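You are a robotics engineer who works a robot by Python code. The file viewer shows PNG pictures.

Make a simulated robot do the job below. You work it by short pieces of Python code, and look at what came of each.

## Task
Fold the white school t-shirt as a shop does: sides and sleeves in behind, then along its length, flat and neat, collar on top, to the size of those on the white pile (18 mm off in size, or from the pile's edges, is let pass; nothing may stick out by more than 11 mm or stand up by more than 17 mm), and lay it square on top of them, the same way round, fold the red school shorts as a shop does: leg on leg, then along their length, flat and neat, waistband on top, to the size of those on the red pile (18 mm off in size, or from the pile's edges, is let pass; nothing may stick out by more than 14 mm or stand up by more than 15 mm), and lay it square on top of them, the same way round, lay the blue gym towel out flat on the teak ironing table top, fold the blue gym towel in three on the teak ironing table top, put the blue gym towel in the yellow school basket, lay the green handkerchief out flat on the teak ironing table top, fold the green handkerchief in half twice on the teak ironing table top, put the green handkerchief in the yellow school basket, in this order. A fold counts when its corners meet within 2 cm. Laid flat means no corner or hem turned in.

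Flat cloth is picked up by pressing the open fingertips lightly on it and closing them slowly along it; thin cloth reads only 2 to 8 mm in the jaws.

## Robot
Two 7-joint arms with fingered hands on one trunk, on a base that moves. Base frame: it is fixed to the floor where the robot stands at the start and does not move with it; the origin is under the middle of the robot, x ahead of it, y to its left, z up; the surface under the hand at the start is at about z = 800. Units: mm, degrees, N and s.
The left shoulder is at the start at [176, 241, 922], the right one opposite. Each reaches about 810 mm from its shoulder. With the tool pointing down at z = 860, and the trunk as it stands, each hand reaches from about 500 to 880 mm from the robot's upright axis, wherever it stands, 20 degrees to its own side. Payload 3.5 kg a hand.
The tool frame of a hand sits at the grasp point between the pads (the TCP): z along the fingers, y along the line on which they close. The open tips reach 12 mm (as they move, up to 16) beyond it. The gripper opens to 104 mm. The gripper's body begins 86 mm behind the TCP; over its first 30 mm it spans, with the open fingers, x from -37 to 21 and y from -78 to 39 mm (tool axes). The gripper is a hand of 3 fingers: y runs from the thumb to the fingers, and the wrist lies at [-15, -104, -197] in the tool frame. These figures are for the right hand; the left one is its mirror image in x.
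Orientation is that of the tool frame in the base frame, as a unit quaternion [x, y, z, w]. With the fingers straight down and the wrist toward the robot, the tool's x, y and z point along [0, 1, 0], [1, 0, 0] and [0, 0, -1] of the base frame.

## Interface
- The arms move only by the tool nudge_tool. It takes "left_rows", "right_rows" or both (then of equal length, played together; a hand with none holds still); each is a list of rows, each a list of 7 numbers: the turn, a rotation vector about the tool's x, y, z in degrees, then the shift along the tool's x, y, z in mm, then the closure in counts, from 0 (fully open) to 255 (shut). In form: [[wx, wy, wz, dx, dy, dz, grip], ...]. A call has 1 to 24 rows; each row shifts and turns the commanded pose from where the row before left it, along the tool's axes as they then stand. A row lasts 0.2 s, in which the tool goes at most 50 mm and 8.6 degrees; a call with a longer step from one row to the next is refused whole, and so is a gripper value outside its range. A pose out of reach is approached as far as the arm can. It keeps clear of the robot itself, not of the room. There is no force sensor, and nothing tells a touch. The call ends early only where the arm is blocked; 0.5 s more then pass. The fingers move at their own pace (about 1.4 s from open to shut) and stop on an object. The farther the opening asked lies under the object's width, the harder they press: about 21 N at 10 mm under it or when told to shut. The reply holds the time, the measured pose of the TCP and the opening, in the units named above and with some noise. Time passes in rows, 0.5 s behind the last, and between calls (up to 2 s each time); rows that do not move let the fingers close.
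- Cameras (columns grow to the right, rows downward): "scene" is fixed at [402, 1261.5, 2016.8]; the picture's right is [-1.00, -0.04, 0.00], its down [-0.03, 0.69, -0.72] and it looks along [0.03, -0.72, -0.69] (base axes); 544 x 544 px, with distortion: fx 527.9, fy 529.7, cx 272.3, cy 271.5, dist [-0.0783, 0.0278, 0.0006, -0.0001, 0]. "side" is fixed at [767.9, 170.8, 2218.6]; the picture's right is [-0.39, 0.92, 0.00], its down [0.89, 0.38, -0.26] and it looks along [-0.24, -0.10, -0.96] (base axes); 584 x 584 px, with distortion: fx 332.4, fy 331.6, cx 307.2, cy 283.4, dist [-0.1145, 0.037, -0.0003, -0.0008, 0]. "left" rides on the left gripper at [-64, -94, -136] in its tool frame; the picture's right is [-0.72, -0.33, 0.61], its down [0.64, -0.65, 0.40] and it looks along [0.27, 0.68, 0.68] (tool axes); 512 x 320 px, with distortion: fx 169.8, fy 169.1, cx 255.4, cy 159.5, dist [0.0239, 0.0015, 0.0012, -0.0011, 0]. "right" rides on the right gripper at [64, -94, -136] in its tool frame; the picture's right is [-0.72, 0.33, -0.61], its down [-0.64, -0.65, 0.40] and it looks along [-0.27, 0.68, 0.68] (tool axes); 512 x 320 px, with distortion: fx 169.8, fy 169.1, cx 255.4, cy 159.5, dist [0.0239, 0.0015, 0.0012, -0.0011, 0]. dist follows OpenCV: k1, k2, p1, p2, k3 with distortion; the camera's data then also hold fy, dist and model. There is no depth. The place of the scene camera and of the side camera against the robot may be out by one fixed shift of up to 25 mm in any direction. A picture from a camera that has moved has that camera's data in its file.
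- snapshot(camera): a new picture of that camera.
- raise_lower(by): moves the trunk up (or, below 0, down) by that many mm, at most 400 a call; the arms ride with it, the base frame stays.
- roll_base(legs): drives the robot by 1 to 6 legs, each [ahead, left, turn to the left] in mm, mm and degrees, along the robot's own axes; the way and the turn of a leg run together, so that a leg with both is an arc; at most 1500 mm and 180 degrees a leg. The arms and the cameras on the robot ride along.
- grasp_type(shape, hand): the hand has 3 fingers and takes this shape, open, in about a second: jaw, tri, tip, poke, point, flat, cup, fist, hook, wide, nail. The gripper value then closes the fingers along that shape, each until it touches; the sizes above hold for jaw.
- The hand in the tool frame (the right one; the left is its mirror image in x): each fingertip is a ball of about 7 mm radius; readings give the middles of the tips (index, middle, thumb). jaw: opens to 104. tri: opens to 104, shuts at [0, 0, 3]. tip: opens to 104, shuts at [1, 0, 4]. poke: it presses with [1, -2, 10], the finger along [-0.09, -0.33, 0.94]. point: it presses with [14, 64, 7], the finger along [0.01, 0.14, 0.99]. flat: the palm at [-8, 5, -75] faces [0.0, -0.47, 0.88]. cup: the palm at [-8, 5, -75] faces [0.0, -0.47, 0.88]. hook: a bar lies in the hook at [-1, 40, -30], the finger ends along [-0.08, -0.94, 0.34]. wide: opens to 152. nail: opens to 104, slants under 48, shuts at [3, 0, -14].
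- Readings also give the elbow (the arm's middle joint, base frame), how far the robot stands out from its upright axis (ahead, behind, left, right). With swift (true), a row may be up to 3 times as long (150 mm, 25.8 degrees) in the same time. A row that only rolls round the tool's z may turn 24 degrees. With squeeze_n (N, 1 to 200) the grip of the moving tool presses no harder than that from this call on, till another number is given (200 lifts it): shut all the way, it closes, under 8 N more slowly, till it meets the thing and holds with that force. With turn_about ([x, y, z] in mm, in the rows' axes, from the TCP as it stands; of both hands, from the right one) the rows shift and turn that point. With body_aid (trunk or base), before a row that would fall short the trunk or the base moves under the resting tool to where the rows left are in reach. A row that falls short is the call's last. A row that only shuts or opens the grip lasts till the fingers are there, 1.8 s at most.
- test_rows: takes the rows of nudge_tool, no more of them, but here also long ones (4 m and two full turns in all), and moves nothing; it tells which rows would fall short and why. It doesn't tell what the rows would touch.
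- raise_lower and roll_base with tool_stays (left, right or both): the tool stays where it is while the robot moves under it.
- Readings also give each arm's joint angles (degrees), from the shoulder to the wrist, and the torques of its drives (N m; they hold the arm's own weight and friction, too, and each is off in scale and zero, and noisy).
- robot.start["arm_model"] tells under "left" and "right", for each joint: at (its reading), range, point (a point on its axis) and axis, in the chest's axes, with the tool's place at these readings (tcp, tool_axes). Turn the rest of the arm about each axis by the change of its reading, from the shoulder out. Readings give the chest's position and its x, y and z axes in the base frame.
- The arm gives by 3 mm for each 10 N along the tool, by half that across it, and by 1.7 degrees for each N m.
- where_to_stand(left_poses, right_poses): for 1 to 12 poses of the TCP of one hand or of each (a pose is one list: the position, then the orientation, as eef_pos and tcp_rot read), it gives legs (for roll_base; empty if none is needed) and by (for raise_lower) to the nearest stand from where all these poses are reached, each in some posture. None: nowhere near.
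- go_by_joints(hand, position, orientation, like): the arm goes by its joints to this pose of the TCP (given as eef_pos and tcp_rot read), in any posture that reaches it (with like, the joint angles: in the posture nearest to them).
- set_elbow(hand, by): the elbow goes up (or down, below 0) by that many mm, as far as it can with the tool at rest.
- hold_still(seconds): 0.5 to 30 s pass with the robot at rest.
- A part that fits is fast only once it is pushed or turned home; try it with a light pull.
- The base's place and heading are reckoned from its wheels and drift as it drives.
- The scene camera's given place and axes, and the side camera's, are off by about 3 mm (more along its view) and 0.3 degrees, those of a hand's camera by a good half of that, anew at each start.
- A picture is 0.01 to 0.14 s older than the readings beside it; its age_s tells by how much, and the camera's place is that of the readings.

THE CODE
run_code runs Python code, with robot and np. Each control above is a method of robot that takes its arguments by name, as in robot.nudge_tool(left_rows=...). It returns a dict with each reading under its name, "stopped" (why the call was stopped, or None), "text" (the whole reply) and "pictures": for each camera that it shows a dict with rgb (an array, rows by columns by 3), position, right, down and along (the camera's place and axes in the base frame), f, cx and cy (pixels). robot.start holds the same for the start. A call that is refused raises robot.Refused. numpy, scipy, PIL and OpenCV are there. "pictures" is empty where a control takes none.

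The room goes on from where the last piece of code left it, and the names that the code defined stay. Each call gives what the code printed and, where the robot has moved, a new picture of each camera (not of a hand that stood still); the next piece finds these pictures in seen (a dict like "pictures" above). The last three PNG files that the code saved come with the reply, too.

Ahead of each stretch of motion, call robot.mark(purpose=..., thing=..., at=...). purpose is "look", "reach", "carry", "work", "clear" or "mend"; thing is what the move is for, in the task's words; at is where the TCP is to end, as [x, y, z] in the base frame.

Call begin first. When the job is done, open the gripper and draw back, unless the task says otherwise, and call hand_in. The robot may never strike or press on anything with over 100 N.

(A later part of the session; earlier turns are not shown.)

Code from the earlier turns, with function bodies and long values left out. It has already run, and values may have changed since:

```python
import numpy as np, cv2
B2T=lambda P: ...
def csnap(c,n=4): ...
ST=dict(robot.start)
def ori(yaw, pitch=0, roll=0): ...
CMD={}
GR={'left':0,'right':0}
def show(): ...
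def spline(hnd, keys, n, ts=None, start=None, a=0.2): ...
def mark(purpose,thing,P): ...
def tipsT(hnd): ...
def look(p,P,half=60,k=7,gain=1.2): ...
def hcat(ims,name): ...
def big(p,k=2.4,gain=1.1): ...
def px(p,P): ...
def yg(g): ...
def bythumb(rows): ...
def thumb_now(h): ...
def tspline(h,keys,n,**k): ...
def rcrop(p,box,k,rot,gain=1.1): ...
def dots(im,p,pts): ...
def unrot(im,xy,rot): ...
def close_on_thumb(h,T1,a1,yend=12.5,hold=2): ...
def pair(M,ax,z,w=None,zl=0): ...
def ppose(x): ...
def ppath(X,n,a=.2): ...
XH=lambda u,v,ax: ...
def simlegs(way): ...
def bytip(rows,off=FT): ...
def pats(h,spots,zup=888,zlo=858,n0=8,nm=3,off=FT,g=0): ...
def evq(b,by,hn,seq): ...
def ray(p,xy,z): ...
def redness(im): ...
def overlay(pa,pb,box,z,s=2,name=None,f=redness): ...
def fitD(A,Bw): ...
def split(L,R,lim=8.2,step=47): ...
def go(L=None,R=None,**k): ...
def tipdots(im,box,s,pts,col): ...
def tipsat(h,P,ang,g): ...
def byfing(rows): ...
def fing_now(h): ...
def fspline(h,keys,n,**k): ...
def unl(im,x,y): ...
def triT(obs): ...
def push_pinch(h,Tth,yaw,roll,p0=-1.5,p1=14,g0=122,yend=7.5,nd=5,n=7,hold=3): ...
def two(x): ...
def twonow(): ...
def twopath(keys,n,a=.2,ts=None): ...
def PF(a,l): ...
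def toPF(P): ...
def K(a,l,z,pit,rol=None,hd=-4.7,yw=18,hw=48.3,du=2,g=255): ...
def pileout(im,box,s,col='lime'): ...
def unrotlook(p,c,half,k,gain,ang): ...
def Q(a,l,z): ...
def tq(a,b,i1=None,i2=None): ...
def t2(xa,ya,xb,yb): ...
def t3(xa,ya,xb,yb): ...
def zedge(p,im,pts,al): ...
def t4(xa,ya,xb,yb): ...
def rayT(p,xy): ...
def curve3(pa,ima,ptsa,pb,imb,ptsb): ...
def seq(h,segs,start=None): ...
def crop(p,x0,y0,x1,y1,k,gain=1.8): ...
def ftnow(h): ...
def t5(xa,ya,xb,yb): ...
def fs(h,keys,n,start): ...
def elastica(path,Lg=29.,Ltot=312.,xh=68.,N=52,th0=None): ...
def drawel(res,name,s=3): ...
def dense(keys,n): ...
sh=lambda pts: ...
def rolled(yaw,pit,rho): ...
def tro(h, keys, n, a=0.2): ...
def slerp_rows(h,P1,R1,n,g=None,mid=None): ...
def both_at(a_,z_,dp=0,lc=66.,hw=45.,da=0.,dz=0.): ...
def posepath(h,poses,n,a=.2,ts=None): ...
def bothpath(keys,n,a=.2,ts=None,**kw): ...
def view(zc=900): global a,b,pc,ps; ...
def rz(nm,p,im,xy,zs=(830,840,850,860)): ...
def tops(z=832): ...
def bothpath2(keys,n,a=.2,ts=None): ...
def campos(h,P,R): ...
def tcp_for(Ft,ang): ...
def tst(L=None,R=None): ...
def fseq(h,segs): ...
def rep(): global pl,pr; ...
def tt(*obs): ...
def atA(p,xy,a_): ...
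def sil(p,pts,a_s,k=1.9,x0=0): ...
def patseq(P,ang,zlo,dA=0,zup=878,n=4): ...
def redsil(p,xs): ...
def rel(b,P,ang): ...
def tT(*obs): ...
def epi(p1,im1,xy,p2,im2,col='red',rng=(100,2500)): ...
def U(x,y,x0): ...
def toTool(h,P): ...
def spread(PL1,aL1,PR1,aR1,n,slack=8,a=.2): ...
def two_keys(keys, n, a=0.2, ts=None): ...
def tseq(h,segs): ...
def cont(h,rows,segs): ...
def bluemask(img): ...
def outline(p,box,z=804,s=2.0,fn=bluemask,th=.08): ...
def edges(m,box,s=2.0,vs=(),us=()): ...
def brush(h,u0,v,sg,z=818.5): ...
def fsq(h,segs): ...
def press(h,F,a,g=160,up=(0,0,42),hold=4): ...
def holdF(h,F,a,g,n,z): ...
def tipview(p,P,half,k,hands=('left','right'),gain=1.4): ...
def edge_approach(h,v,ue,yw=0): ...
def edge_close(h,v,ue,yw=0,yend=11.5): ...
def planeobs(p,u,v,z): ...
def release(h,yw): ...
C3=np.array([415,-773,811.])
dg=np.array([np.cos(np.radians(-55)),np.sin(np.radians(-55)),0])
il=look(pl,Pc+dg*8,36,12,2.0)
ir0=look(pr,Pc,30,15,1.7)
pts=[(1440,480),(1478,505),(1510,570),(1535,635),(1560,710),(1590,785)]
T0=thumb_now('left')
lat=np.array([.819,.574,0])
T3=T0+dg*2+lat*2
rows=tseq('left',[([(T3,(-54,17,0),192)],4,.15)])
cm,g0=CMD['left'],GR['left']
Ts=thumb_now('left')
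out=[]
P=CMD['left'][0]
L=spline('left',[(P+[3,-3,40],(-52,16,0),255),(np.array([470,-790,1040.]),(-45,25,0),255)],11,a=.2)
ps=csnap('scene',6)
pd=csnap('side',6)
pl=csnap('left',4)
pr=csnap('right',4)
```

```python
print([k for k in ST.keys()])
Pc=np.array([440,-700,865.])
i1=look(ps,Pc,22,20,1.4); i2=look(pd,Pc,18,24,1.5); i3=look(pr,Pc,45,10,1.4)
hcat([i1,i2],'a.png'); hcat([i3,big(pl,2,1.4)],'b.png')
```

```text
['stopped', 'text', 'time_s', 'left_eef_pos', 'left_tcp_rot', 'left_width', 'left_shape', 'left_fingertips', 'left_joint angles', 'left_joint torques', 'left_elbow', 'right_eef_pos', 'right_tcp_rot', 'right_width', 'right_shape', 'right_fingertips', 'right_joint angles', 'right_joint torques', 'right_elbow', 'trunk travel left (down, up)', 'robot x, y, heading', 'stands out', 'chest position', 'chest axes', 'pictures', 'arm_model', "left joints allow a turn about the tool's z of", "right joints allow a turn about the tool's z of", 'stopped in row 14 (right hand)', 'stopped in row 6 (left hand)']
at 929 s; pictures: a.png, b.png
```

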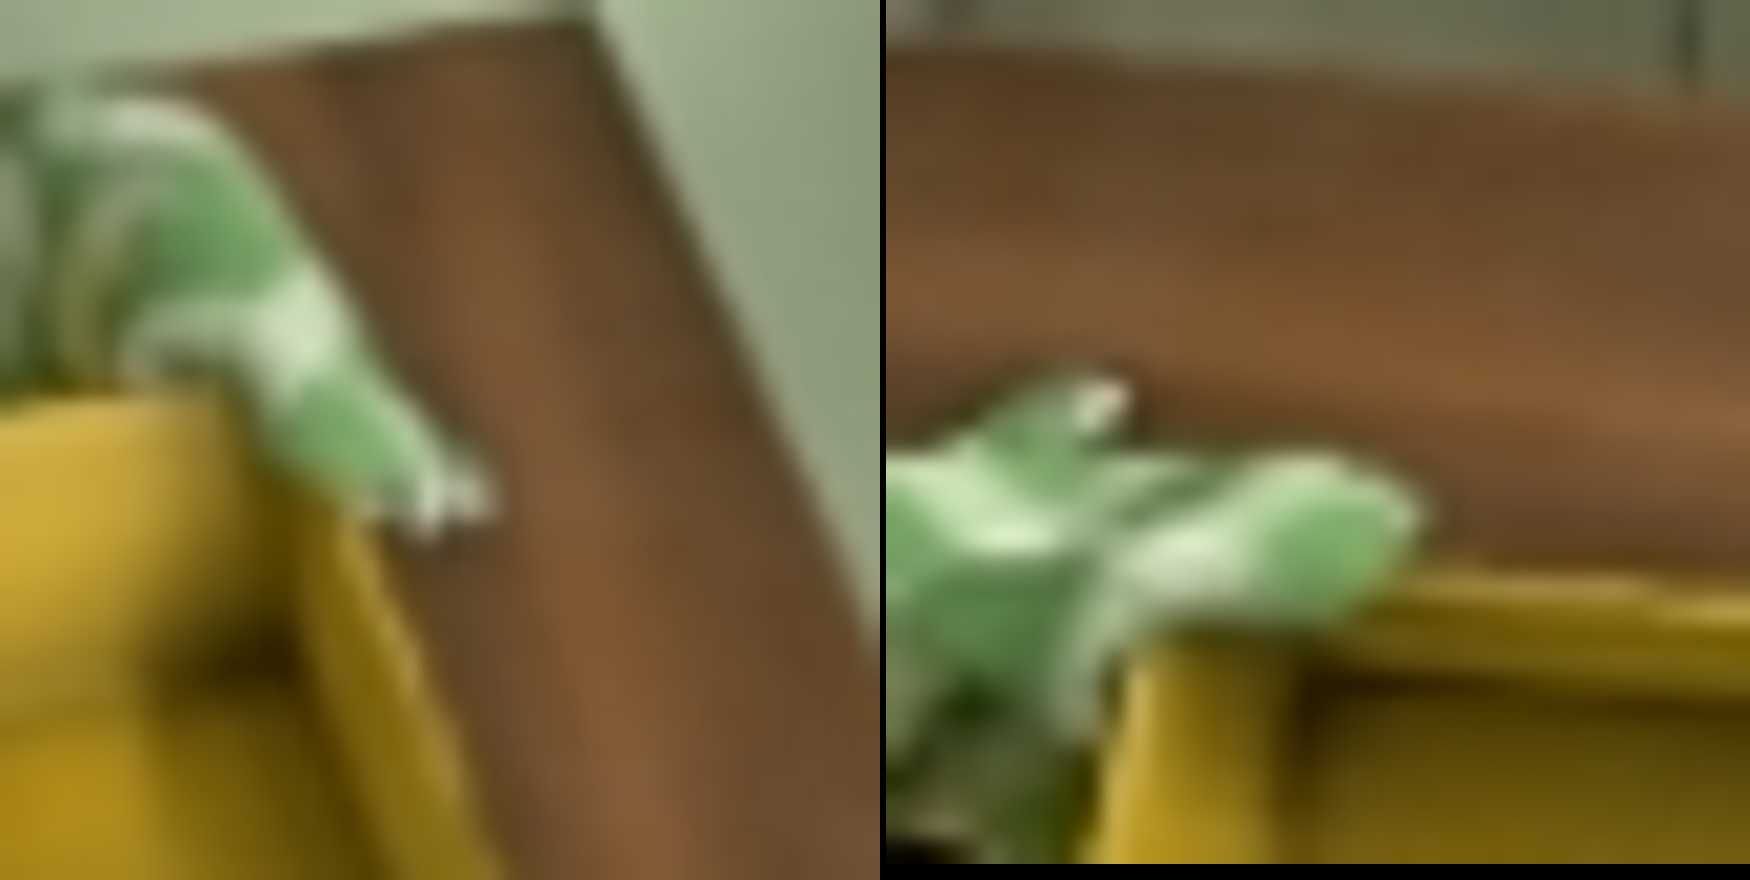

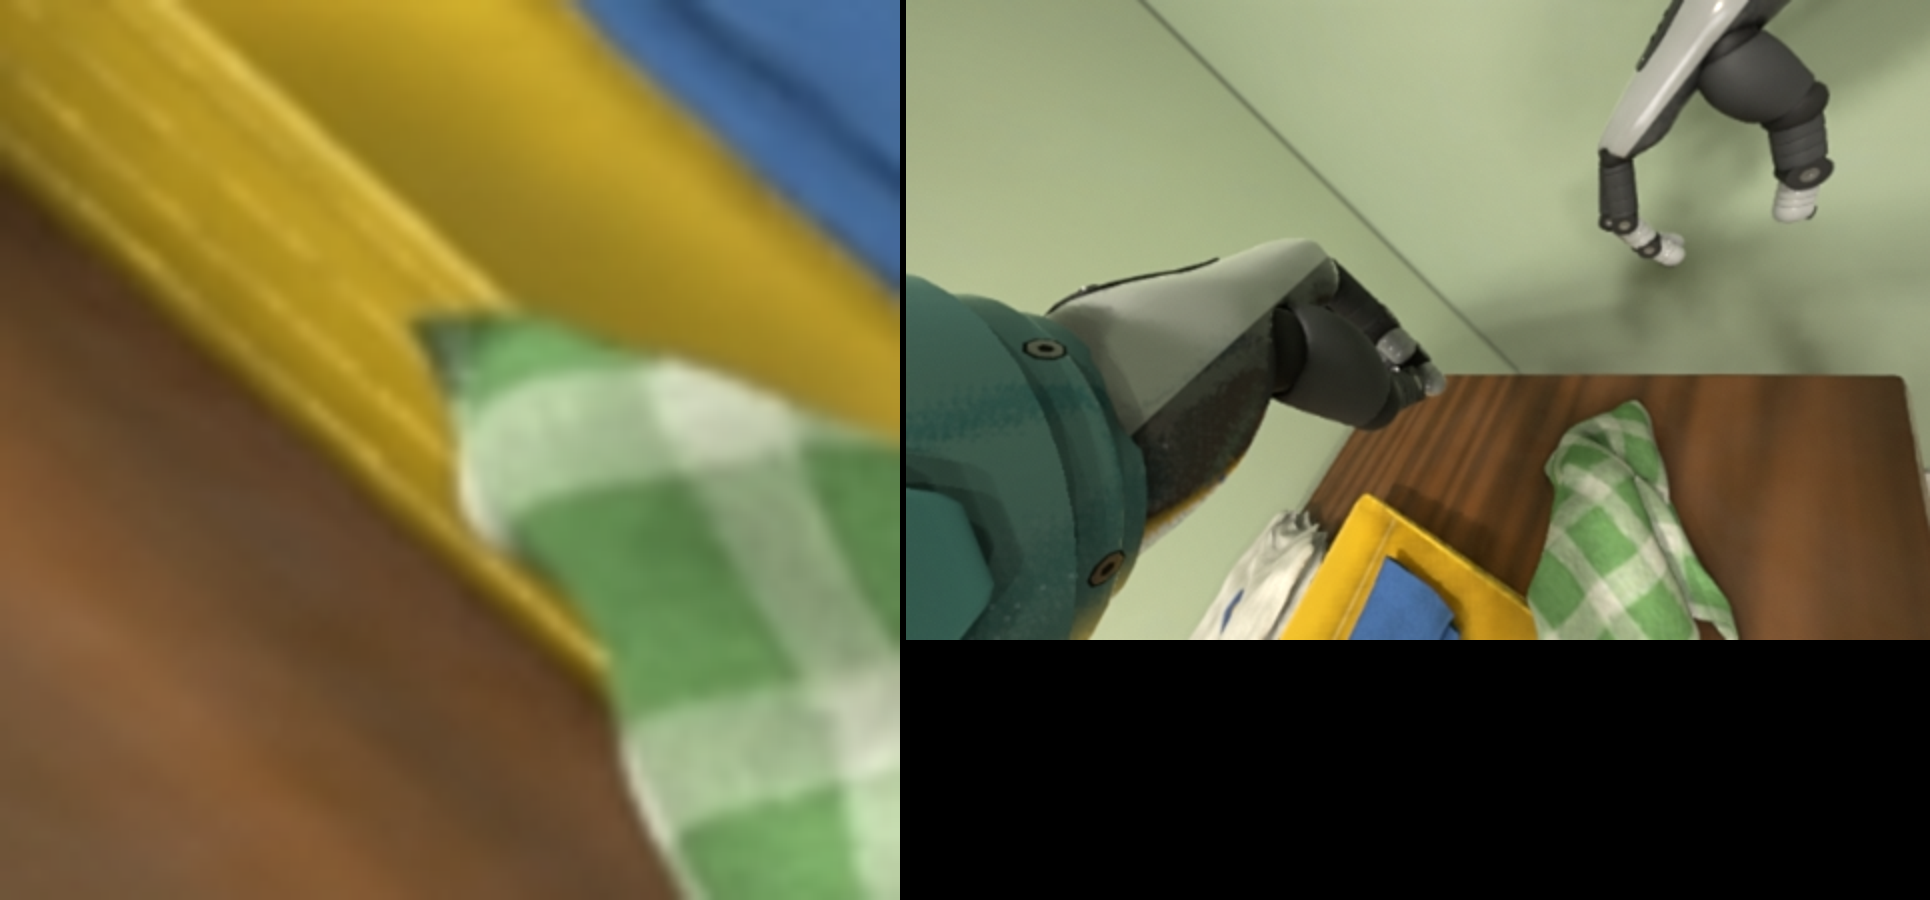

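```python
print('tip',tT((ps,i1,428,540),(pd,i2,1428-886,512),(pr,i3,413,322)))
print('tip',tT((pd,i2,1428-886,512),(pr,i3,413,322)), tT((ps,i1,428,540),(pr,i3,413,322)))
print('white cross1',tT((ps,i1,290,335),(pd,i2,1170-886,560),(pr,i3,725,410)))
print('hem near (white stripe 1)',tT((pd,i2,1290-886,460),(pr,i3,462,490)))
i3b=look(pr,np.array([440,-770,840.]),80,5,1.4); i2b=look(pd,np.array([470,-800,840.]),34,12,1.5); i1b=look(ps,np.array([470,-800,840.]),34,11,1.5)
print('C1',tT((ps,i1,490,505),(pd,i2,1130-886,392)))
hcat([i3b,i2b],'b.png')
```

```text
tip ([451.6, -677.9, 866.3], [4.2, 4.1, 2.3])
tip ([451.3, -679.8, 870.4], [1.5, 1.5]) ([452.6, -672.9, 865.2], [1.1, 1.1])
white cross1 ([467.6, -718.9, 885.7], [1.2, 1.2, 2.1])
hem near (white stripe 1) ([440.2, -707.9, 865.7], [4.3, 4.3])
C1 ([419.1, -772.5, 805.7], [0.8, 0.8])
at 929 s; pictures: b.png
```

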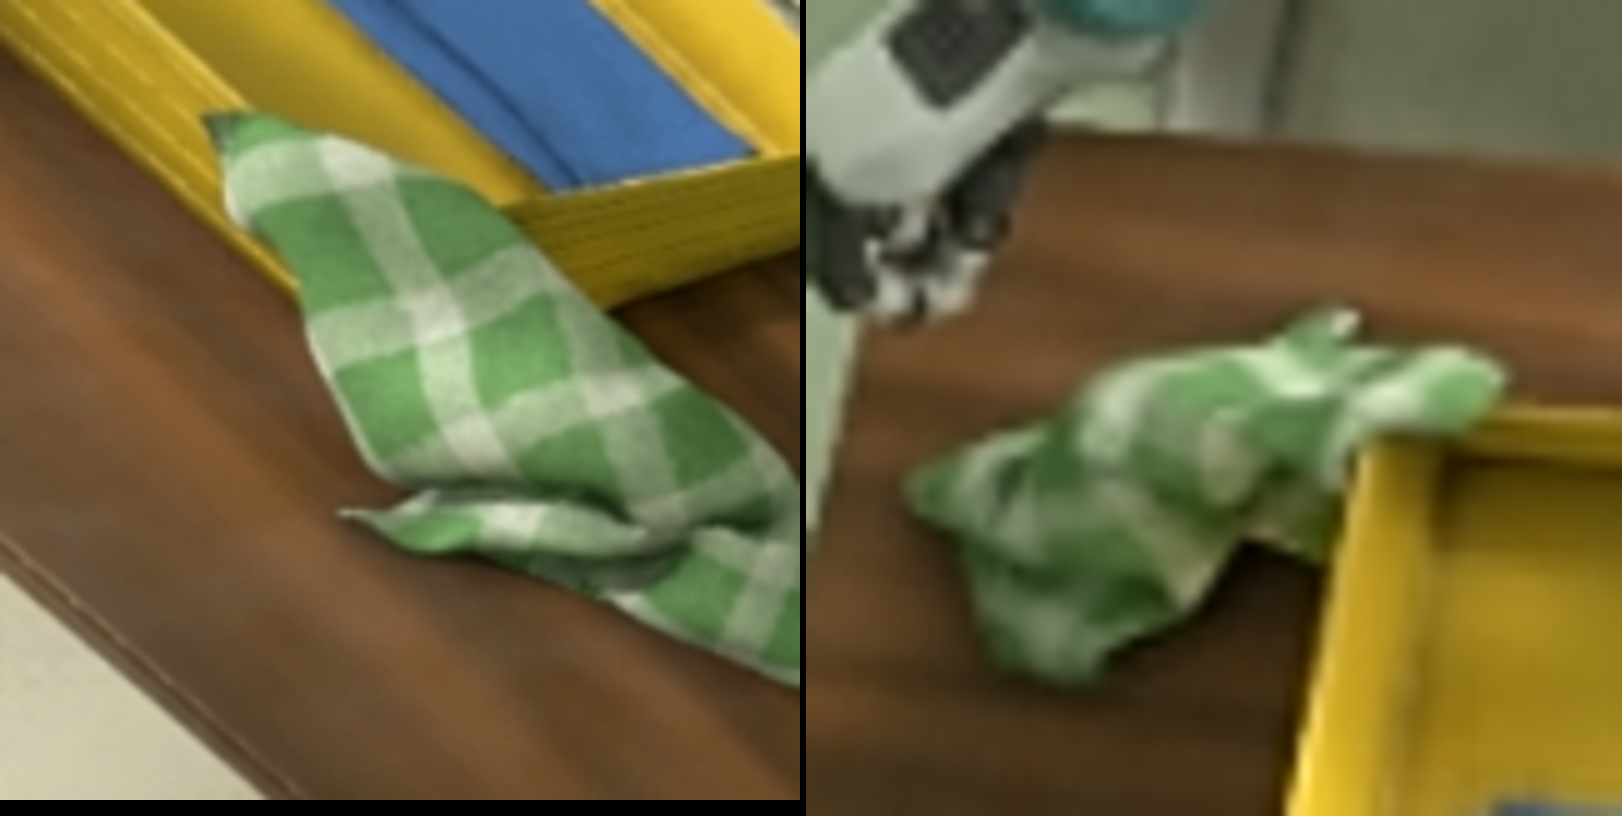

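```python
tip=np.array([452,-677,867.]); wc=np.array([467.6,-718.9,885.7])
for xy in [(462,490),(455,400),(500,550),(610,700)]:
    o,d=rayT(pr,unl(i3,*xy)); o=np.array(o); d=np.array(d)/np.linalg.norm(d)
    for u in (432,438,444,450):
        P=o+d*(u-o[0])/d[0]; print(xy,np.round(P),round(np.linalg.norm(P-tip)),round(np.linalg.norm(P-wc)))
# side cam silhouette
for xy in [(1400,480),(1340,456),(1270,460),(1180,460)]:
    o,d=rayT(pd,unl(i2,xy[0]-886,xy[1])); o=np.array(o); d=np.array(d); print(xy,[np.round(o+d*(z-o[2])/d[2]) for z in (845,865)])
print(ST['text'])
```

```text
(462, 490) [ 432. -713.  872.] 41 39
(462, 490) [ 438. -703.  863.] 30 40
(462, 490) [ 444. -694.  854.] 23 46
(462, 490) [ 450. -685.  846.] 23 56
(455, 400) [ 432. -714.  888.] 47 36
(455, 400) [ 438. -704.  879.] 33 34
(455, 400) [ 444. -695.  871.] 20 37
(455, 400) [ 450. -686.  863.] 10 44
(500, 550) [ 432. -719.  867.] 46 40
(500, 550) [ 438. -710.  858.] 37 41
(500, 550) [ 444. -701.  849.] 31 47
(500, 550) [ 450. -692.  840.] 31 56
(610, 700) [ 432. -738.  856.] 65 50
(610, 700) [ 438. -730.  847.] 58 50
(610, 700) [ 444. -722.  837.] 54 54
(610, 700) [ 450. -713.  828.] 54 61
(1400, 480) [array([ 441., -699.,  845.]), array([ 446., -689.,  865.])]
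(1340, 456) [array([ 437., -711.,  845.]), array([ 442., -701.,  865.])]
(1270, 460) [array([ 439., -724.,  845.]), array([ 444., -714.,  865.])]
(1180, 460) [array([ 440., -741.,  845.]), array([ 445., -731.,  865.])]
time_s: 0.0
left_eef_pos: [523.8, 95.9, 1152.5]
left_tcp_rot: [0.707, 0.707, 0.0, 0.0]
left_width: 103.9
left_shape: jaw
left_fingertips: [[-6.6, 57.7, 3.3], [11.2, 59.1, 3.8], [-0.4, -58.9, 1.8]]
left_joint angles: [166.0, 17.0, -71.3, 69.5, 94.4, -115.2, 55.6]
left_joint torques: [7.71, 0.74, 3.44, -2.14, -0.52, 0.35, 0.06]
left_elbow: [359.8, 301.0, 1153.1]
right_eef_pos: [499.0, -270.5, 1130.6]
right_tcp_rot: [0.707, 0.707, 0.0, 0.001]
right_width: 103.5
right_shape: jaw
right_fingertips: [[6.2, 58.1, 2.9], [-9.9, 58.7, 4.1], [-0.2, -58.4, 1.9]]
right_joint angles: [169.1, 45.9, -76.8, 86.1, 100.5, -115.2, 43.8]
right_joint torques: [10.4, -4.6, 1.7, -2.02, -0.32, 0.56, 0.14]
right_elbow: [309.1, -436.6, 1110.8]
trunk travel left (down, up): [-25.0, 729.0]
robot x, y, heading: [-0.2, 2.3, -0.1]
stands out: [600.0, 240.0, 377.0, 509.0]
chest position: [157.8, -1.2, 930.5]
chest axes: [[0.8984, 0.0, -0.4392], [0.0, 1.0, 0.0], [0.4392, 0.0, 0.8984]]
at 929 s; pictures: none, as the robot has not moved
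```

```python
Tg=np.array([453,-705,849.]); Tp=Tg-dg*48
L=tseq('left',[([(np.array([440,-715,985.]),(-50,40,0),190),(Tp+[-6,10,32],(-55,57,0),150),(Tp,(-55,62,0),150)],14,.2)])
print(tst(L,None))
mark('mend','green handkerchief',L[-1][0])
go(L,None); show(); print(B2T(np.array(ST['left_elbow'])))
ps=csnap('scene',6); pd=csnap('side',6); pl=csnap('left',4); pr=csnap('right',4)
hcat([tipview(ps,tip,26,16),tipview(pd,tip,22,19)],'a.png')
hcat([look(pl,tip,55,8,1.5),look(pr,tip,45,10,1.4)],'b.png')
```

```text
every row is in reach
left P [ 429.6 -678.1  875.9] ypr [-54.9  61.7   0. ] w 42.3 meas-cmd [-2.2 -3.4 -0.1] tips [[-6.0, 28.1, 3.2], [10.7, 27.6, 3.8], [0.0, -29.1, 3.6]] tipz [892.1 891.4 841.6]
     q [35.1, 17.3, -53.1, 98.0, -45.1, 1.2, 74.6] tau [7.59, -1.55, 3.65, 4.79, 0.08, 0.13, 0.01]
right P [ 388.4 -971.7  954.3] ypr [10.4  1.9  8.3] w 43.0 meas-cmd [0.3 1.3 0.6] tips [[5.5, 28.0, 4.2], [-11.0, 27.9, 3.6], [-0.8, -28.4, 3.0]] tipz [944.8 943.  943.3]
     q [105.7, 92.0, -90.6, 115.9, 88.6, -53.9, 17.6] tau [7.87, -1.53, 4.21, 0.22, -0.05, 0.79, 0.16]
[ 107.9173558  -266.96191548  863.1       ]
at 932 s; pictures: scene, left, side, a.png, b.png
```

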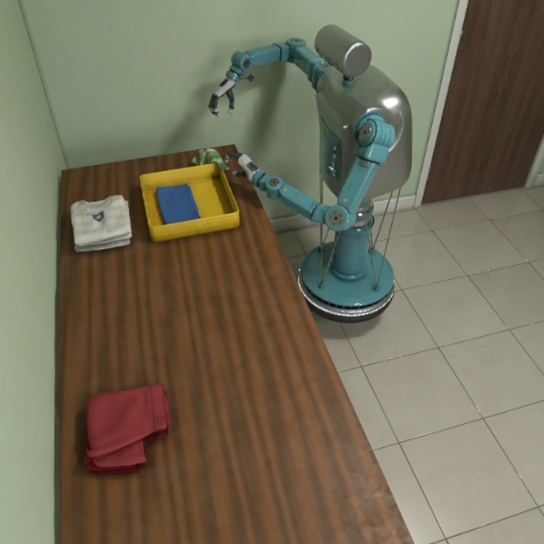

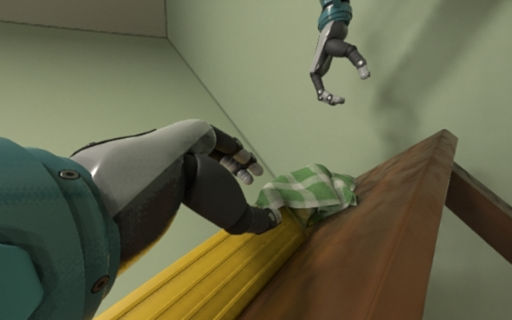

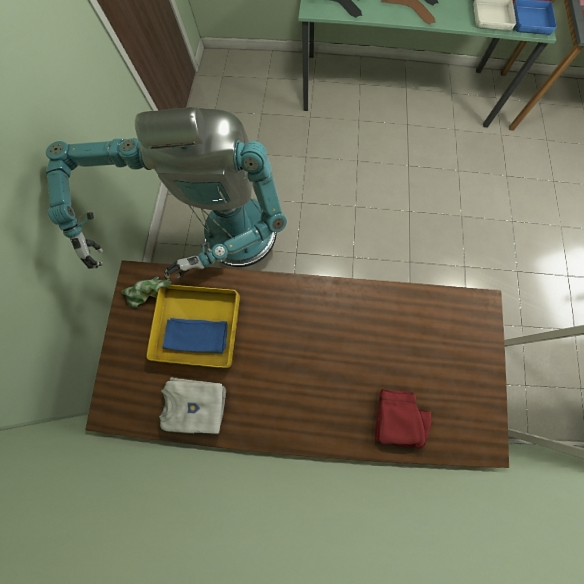

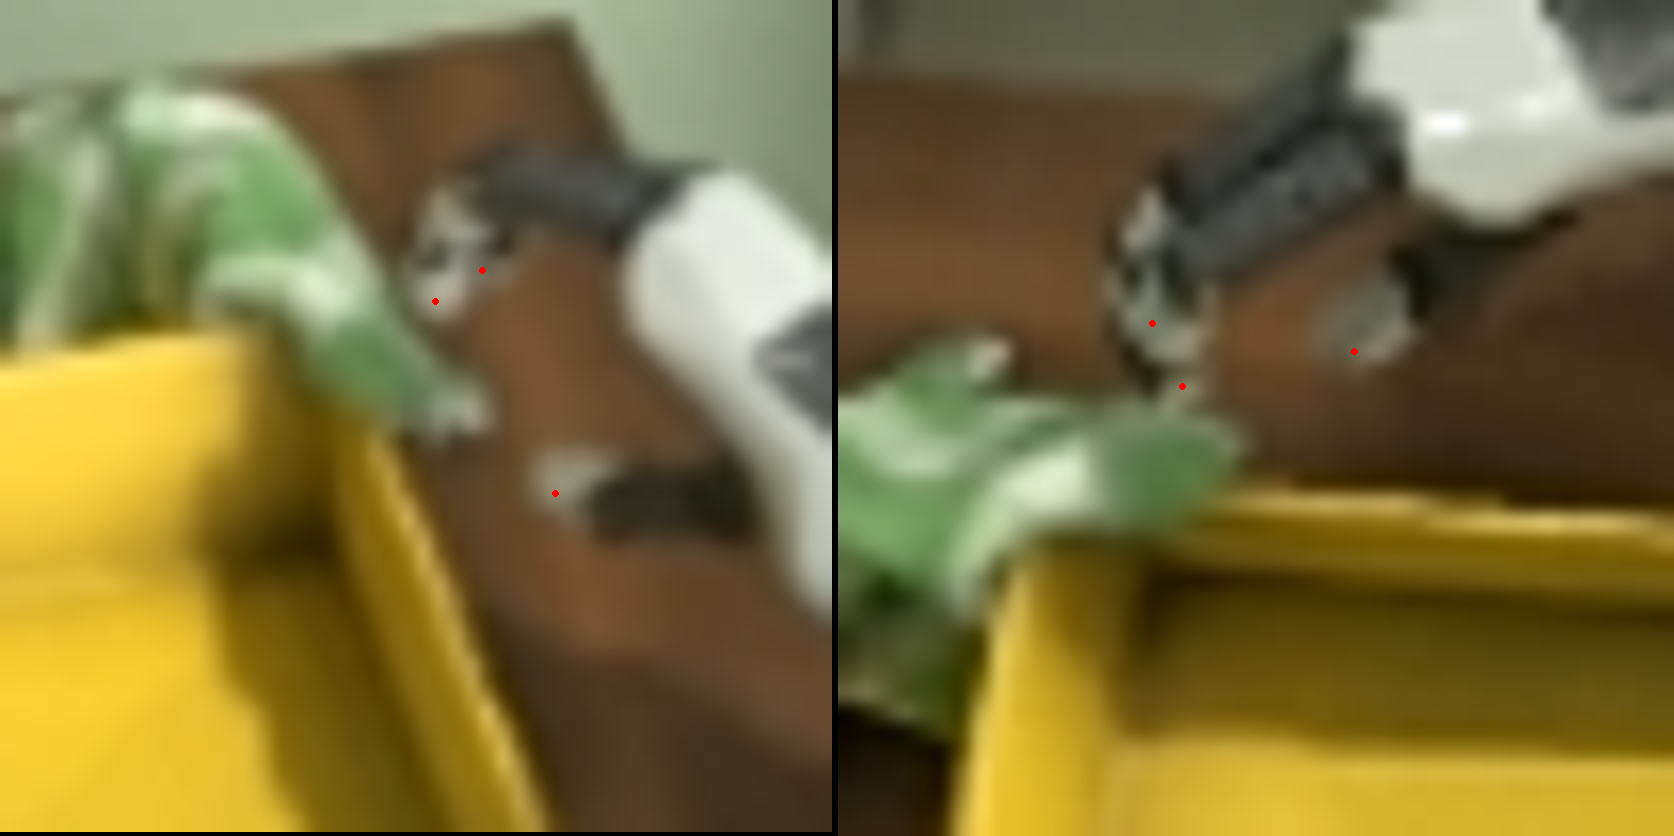

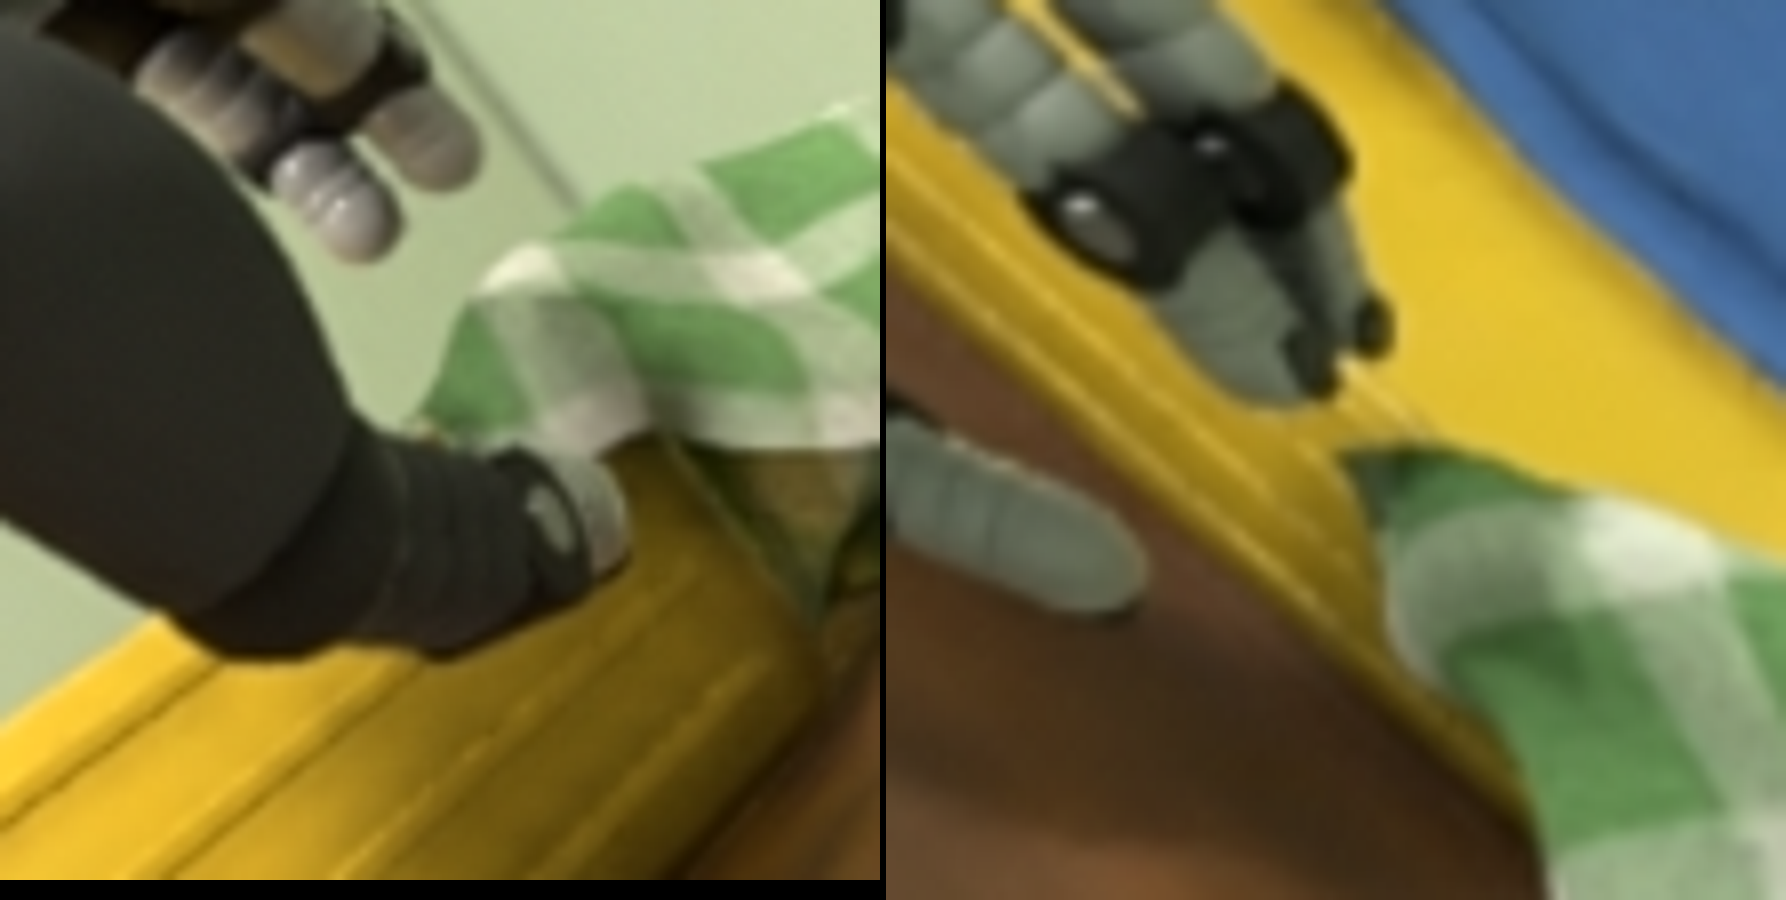

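```python
il=look(pl,tip,55,8,1.5); ir=look(pr,tip,45,10,1.4)
def t2(l,r): return tT((pl,il,*l),(pr,ir,r[0]-886,r[1]))
print('tip',t2((400,428),(1337,460)))
print('wc',t2((520,272),(1655,555)))
print('hem s1 start',t2((530,450),(1385,600)))
print('hem s1 end',t2((655,430),(1445,690)))
print('hem s2',t2((815,448),(1535,850)))
print('thumb',t2((590,520),(1105,565)), tipsT('left')[2])
```

```text
tip ([453.9, -672.5, 859.4], [3.4, 3.4])
wc ([471.4, -712.3, 864.7], [10.0, 10.0])
hem s1 start ([448.3, -687.3, 854.8], [2.3, 2.3])
hem s1 end ([445.0, -703.3, 851.0], [1.3, 1.3])
hem s2 ([443.0, -722.9, 835.8], [0.8, 0.8])
thumb ([423.2, -670.9, 848.9], [0.5, 0.5]) [ 423.47188636 -669.40586507  848.56525026]
at 932 s; pictures: none, as the robot has not moved
```

```python
L=tseq('left',[([(np.array([436,-678,840.]),(-55,59,0),150),(np.array([455.5,-700,840.]),(-56,58,0),150),(np.array([455.5,-701,869.]),(-58,60,0),165)],10,.15)])
print(tst(L,None))
mark('mend','green handkerchief',L[-1][0])
go(L,None); show()
ps=csnap('scene',6); pd=csnap('side',6); pl=csnap('left',4); pr=csnap('right',4)
hcat([tipview(ps,tip,26,16),tipview(pd,tip,22,19)],'a.png')
hcat([look(pl,tip+[0,-20,0],55,8,1.5),look(pr,tip+[0,-20,0],45,10,1.4)],'b.png')
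```

```text
every row is in reach
left P [ 461.1 -712.2  893.9] ypr [-58.   60.1  -0. ] w 36.0 meas-cmd [ 0.1 -2.5  1.2] tips [[-6.0, 26.1, 4.3], [10.1, 24.7, 4.0], [0.6, -25.9, 3.2]] tipz [907.4 906.3 862.8]
     q [47.0, 13.9, -59.5, 89.3, -40.0, 1.0, 77.4] tau [8.98, -2.45, 4.84, 4.69, -0.03, 0.25, 0.04]
right P [ 388.4 -971.7  954.2] ypr [10.4  1.9  8.3] w 43.0 meas-cmd [0.3 1.3 0.5] tips [[5.5, 28.0, 4.2], [-11.0, 27.9, 3.6], [-0.8, -28.4, 3.0]] tipz [944.7 942.9 943.2]
     q [105.7, 92.0, -90.6, 115.9, 88.6, -53.9, 17.6] tau [8.05, -1.31, 4.29, 0.26, -0.04, 0.76, 0.17]
at 934 s; pictures: scene, left, side, a.png, b.png
```

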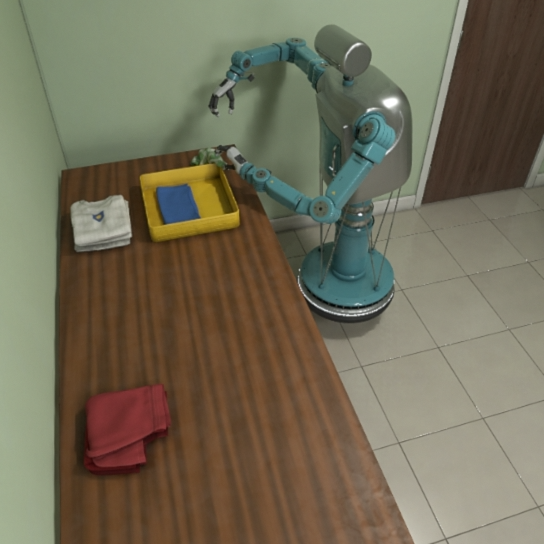

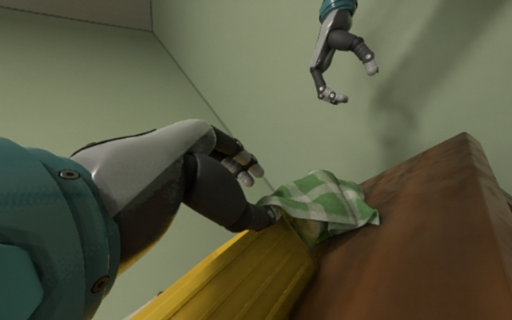

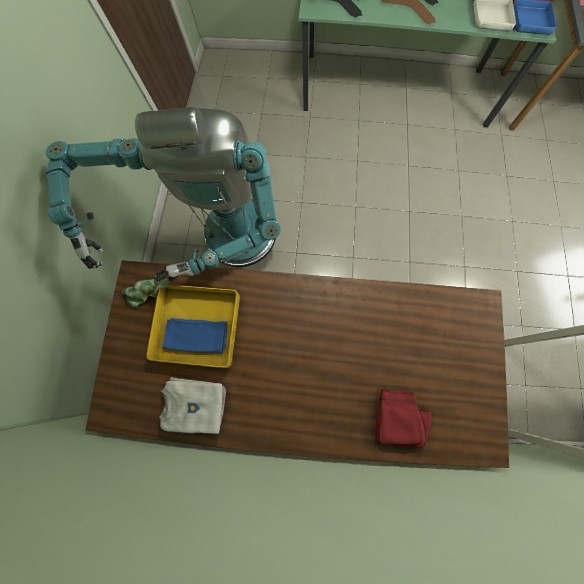

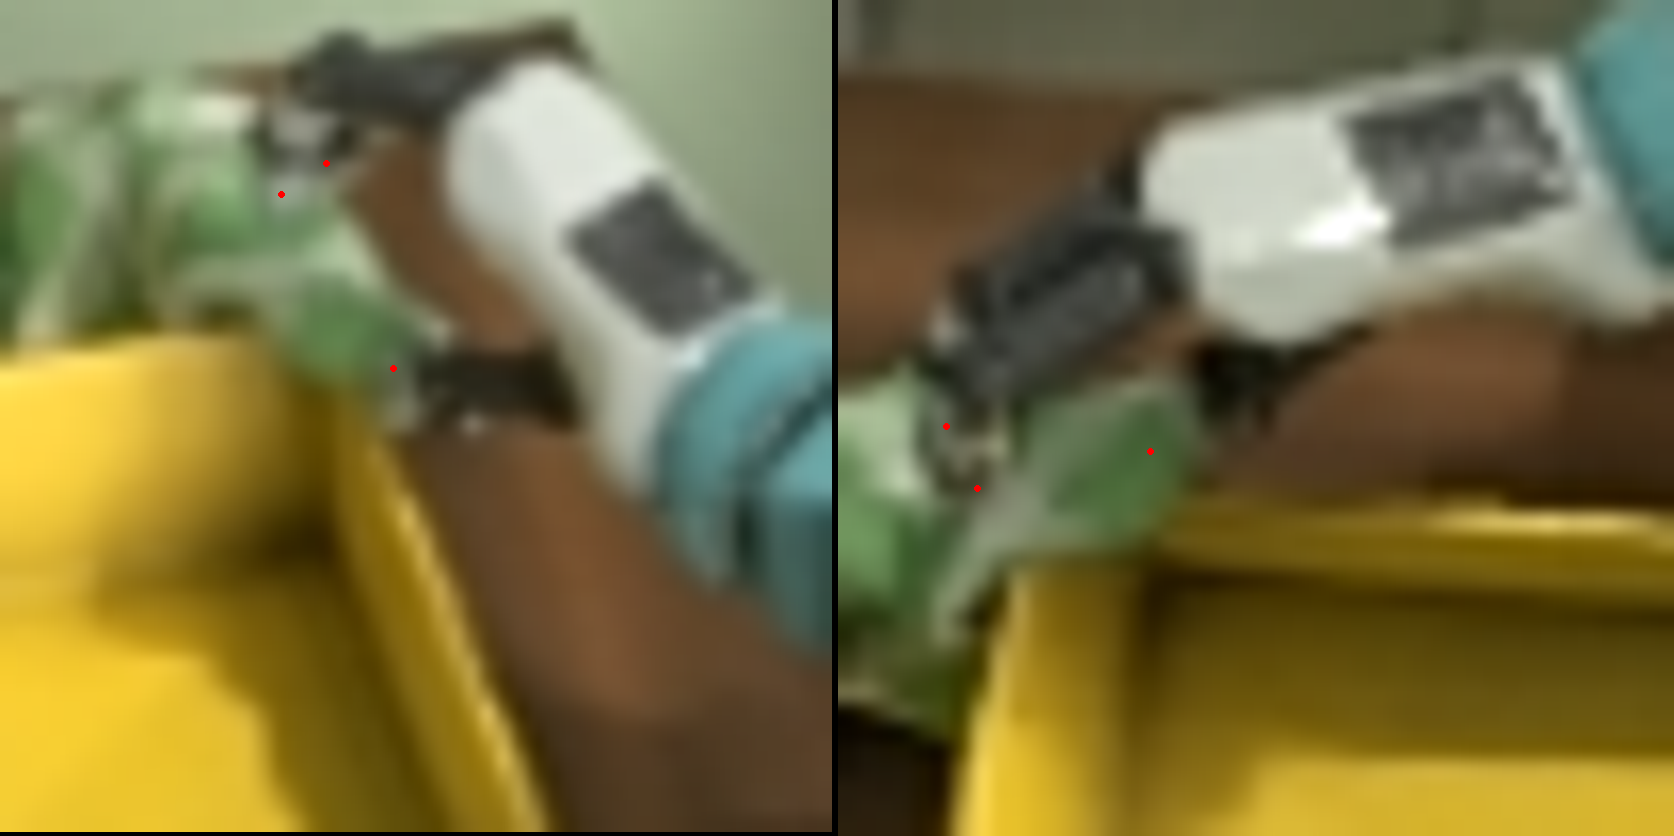

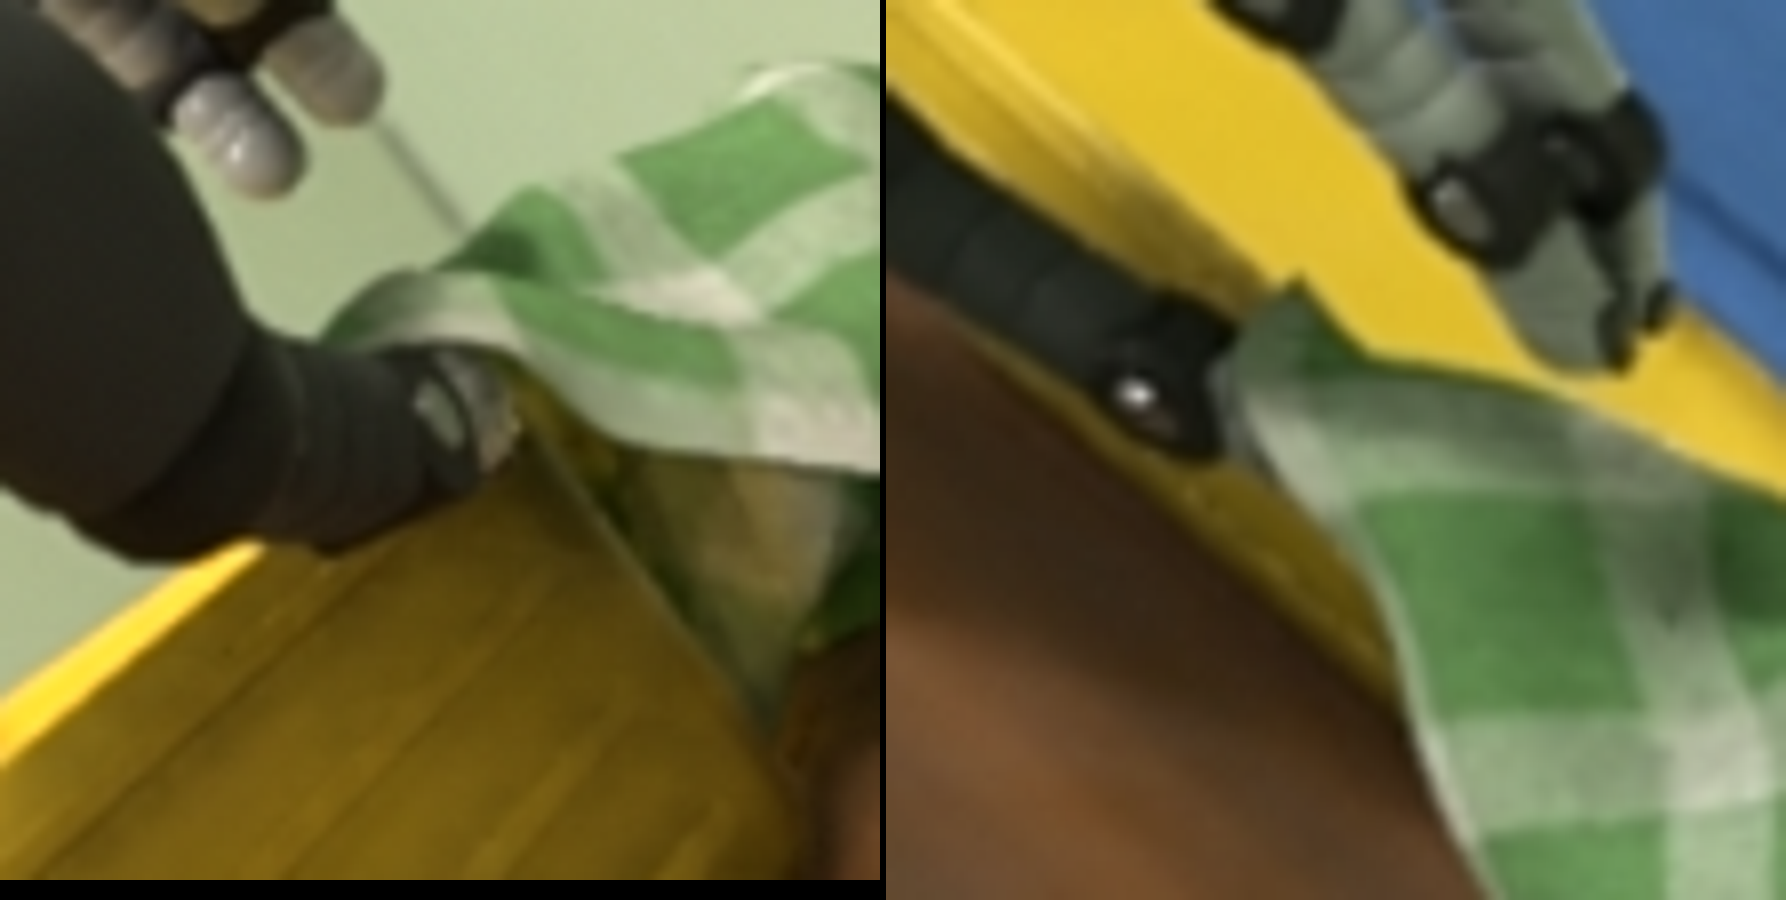

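```python
T0=thumb_now('left')
L=close_on_thumb('left',T0+[0,-2,9],(-60,60,0),yend=8,hold=4)
print(len(L),tst(L,None))
mark('mend','green handkerchief',L[-1][0])
go(L,None,squeeze_n=10); show()
pl=csnap('left',4); pr=csnap('right',4)
hcat([look(pl,CMD['left'][0],55,8,1.5),look(pr,CMD['left'][0],45,10,1.4)],'b.png')
```

```text
7 every row is in reach
left P [ 455.2 -704.1  888. ] ypr [-60.   59.9  -0. ] w 0.0 meas-cmd [-1.   0.1  1.6] tips [[-6.4, 3.1, 3.7], [11.4, 1.4, 5.4], [-0.1, -11.2, 3.5]] tipz [881.8 879.5 869.6]
     q [46.3, 14.8, -58.6, 88.8, -39.6, 4.7, 77.1] tau [9.62, -1.86, 4.86, 4.61, 0.08, 0.22, 0.09]
right P [ 388.4 -971.7  954.3] ypr [10.4  1.9  8.3] w 43.0 meas-cmd [0.3 1.3 0.6] tips [[5.5, 28.0, 4.2], [-11.0, 27.9, 3.6], [-0.8, -28.4, 3.0]] tipz [944.8 943.  943.3]
     q [105.7, 92.0, -90.6, 115.9, 88.6, -53.9, 17.6] tau [8.05, -1.33, 4.2, 0.17, -0.05, 0.78, 0.15]
at 936 s; pictures: scene, left, side, b.png
```

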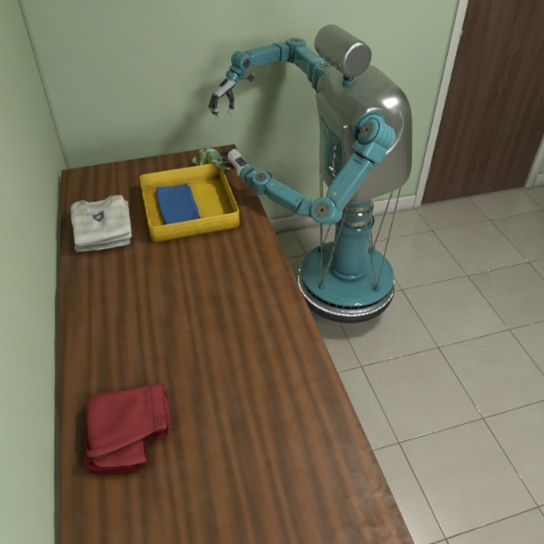

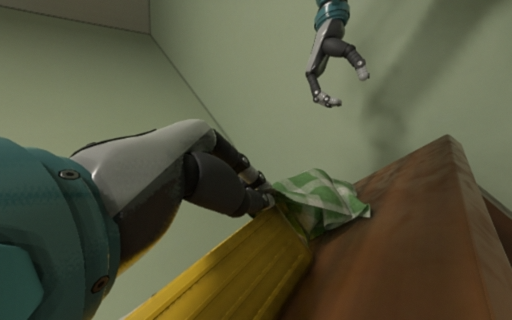

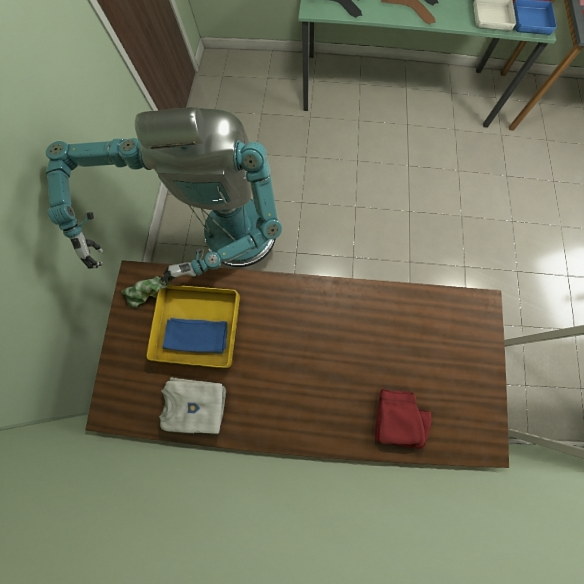

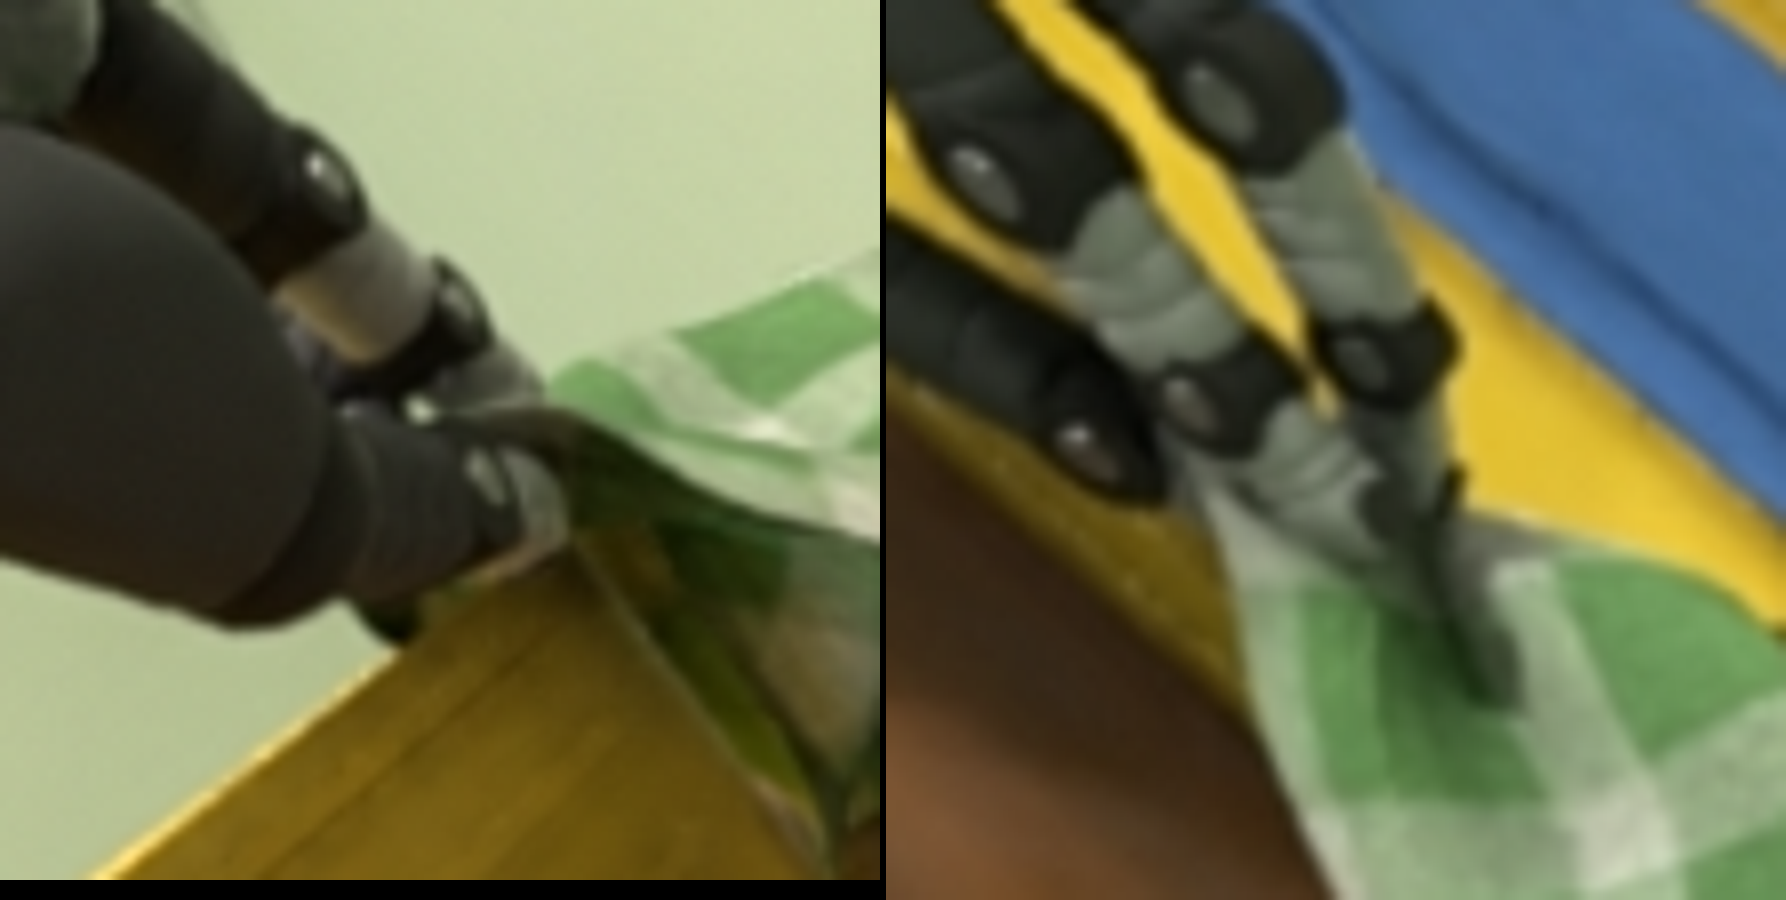

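```python
P=CMD['left'][0]
L=spline('left',[(P+[0,-8,30],(-59,57,0),255),(np.array([470,-755,1010.]),(-50,40,0),255)],9,a=.2)
print(tst(L,None))
mark('carry','green handkerchief',L[-1][0])
go(L,None); show()
ps=csnap('scene',6); pd=csnap('side',6); pl=csnap('left',4); pr=csnap('right',4)
hcat([tipview(ps,(470,-790,930),60,7),tipview(pd,(470,-790,930),50,8)],'a.png')
hcat([big(pl,2,1.3),big(pr,2,1.3)],'b.png')
```

```text
every row is in reach
left P [ 469.4 -757.3 1009.9] ypr [-50.1  40.   -0.1] w 0.0 meas-cmd [-0.6 -2.3 -0.1] tips [[-7.0, -2.2, 3.1], [10.7, 0.0, 3.3], [0.7, -10.0, 4.5]] tipz [ 999.1 1000.4  993. ]
     q [101.4, 10.0, -96.2, 96.9, 12.6, -36.8, 83.1] tau [12.6, 0.17, 7.11, -0.34, -0.51, 0.02, 0.08]
right P [ 388.4 -971.7  954. ] ypr [10.4  1.9  8.3] w 43.0 meas-cmd [0.3 1.3 0.3] tips [[5.5, 28.0, 4.2], [-11.0, 27.9, 3.6], [-0.8, -28.4, 3.0]] tipz [944.5 942.7 943. ]
     q [105.6, 91.9, -90.8, 115.9, 88.5, -53.8, 17.6] tau [8.2, -1.21, 4.29, 0.28, 0.01, 0.73, 0.13]
(picture shrunk)
at 939 s; pictures: scene, left, side, a.png, b.png
```

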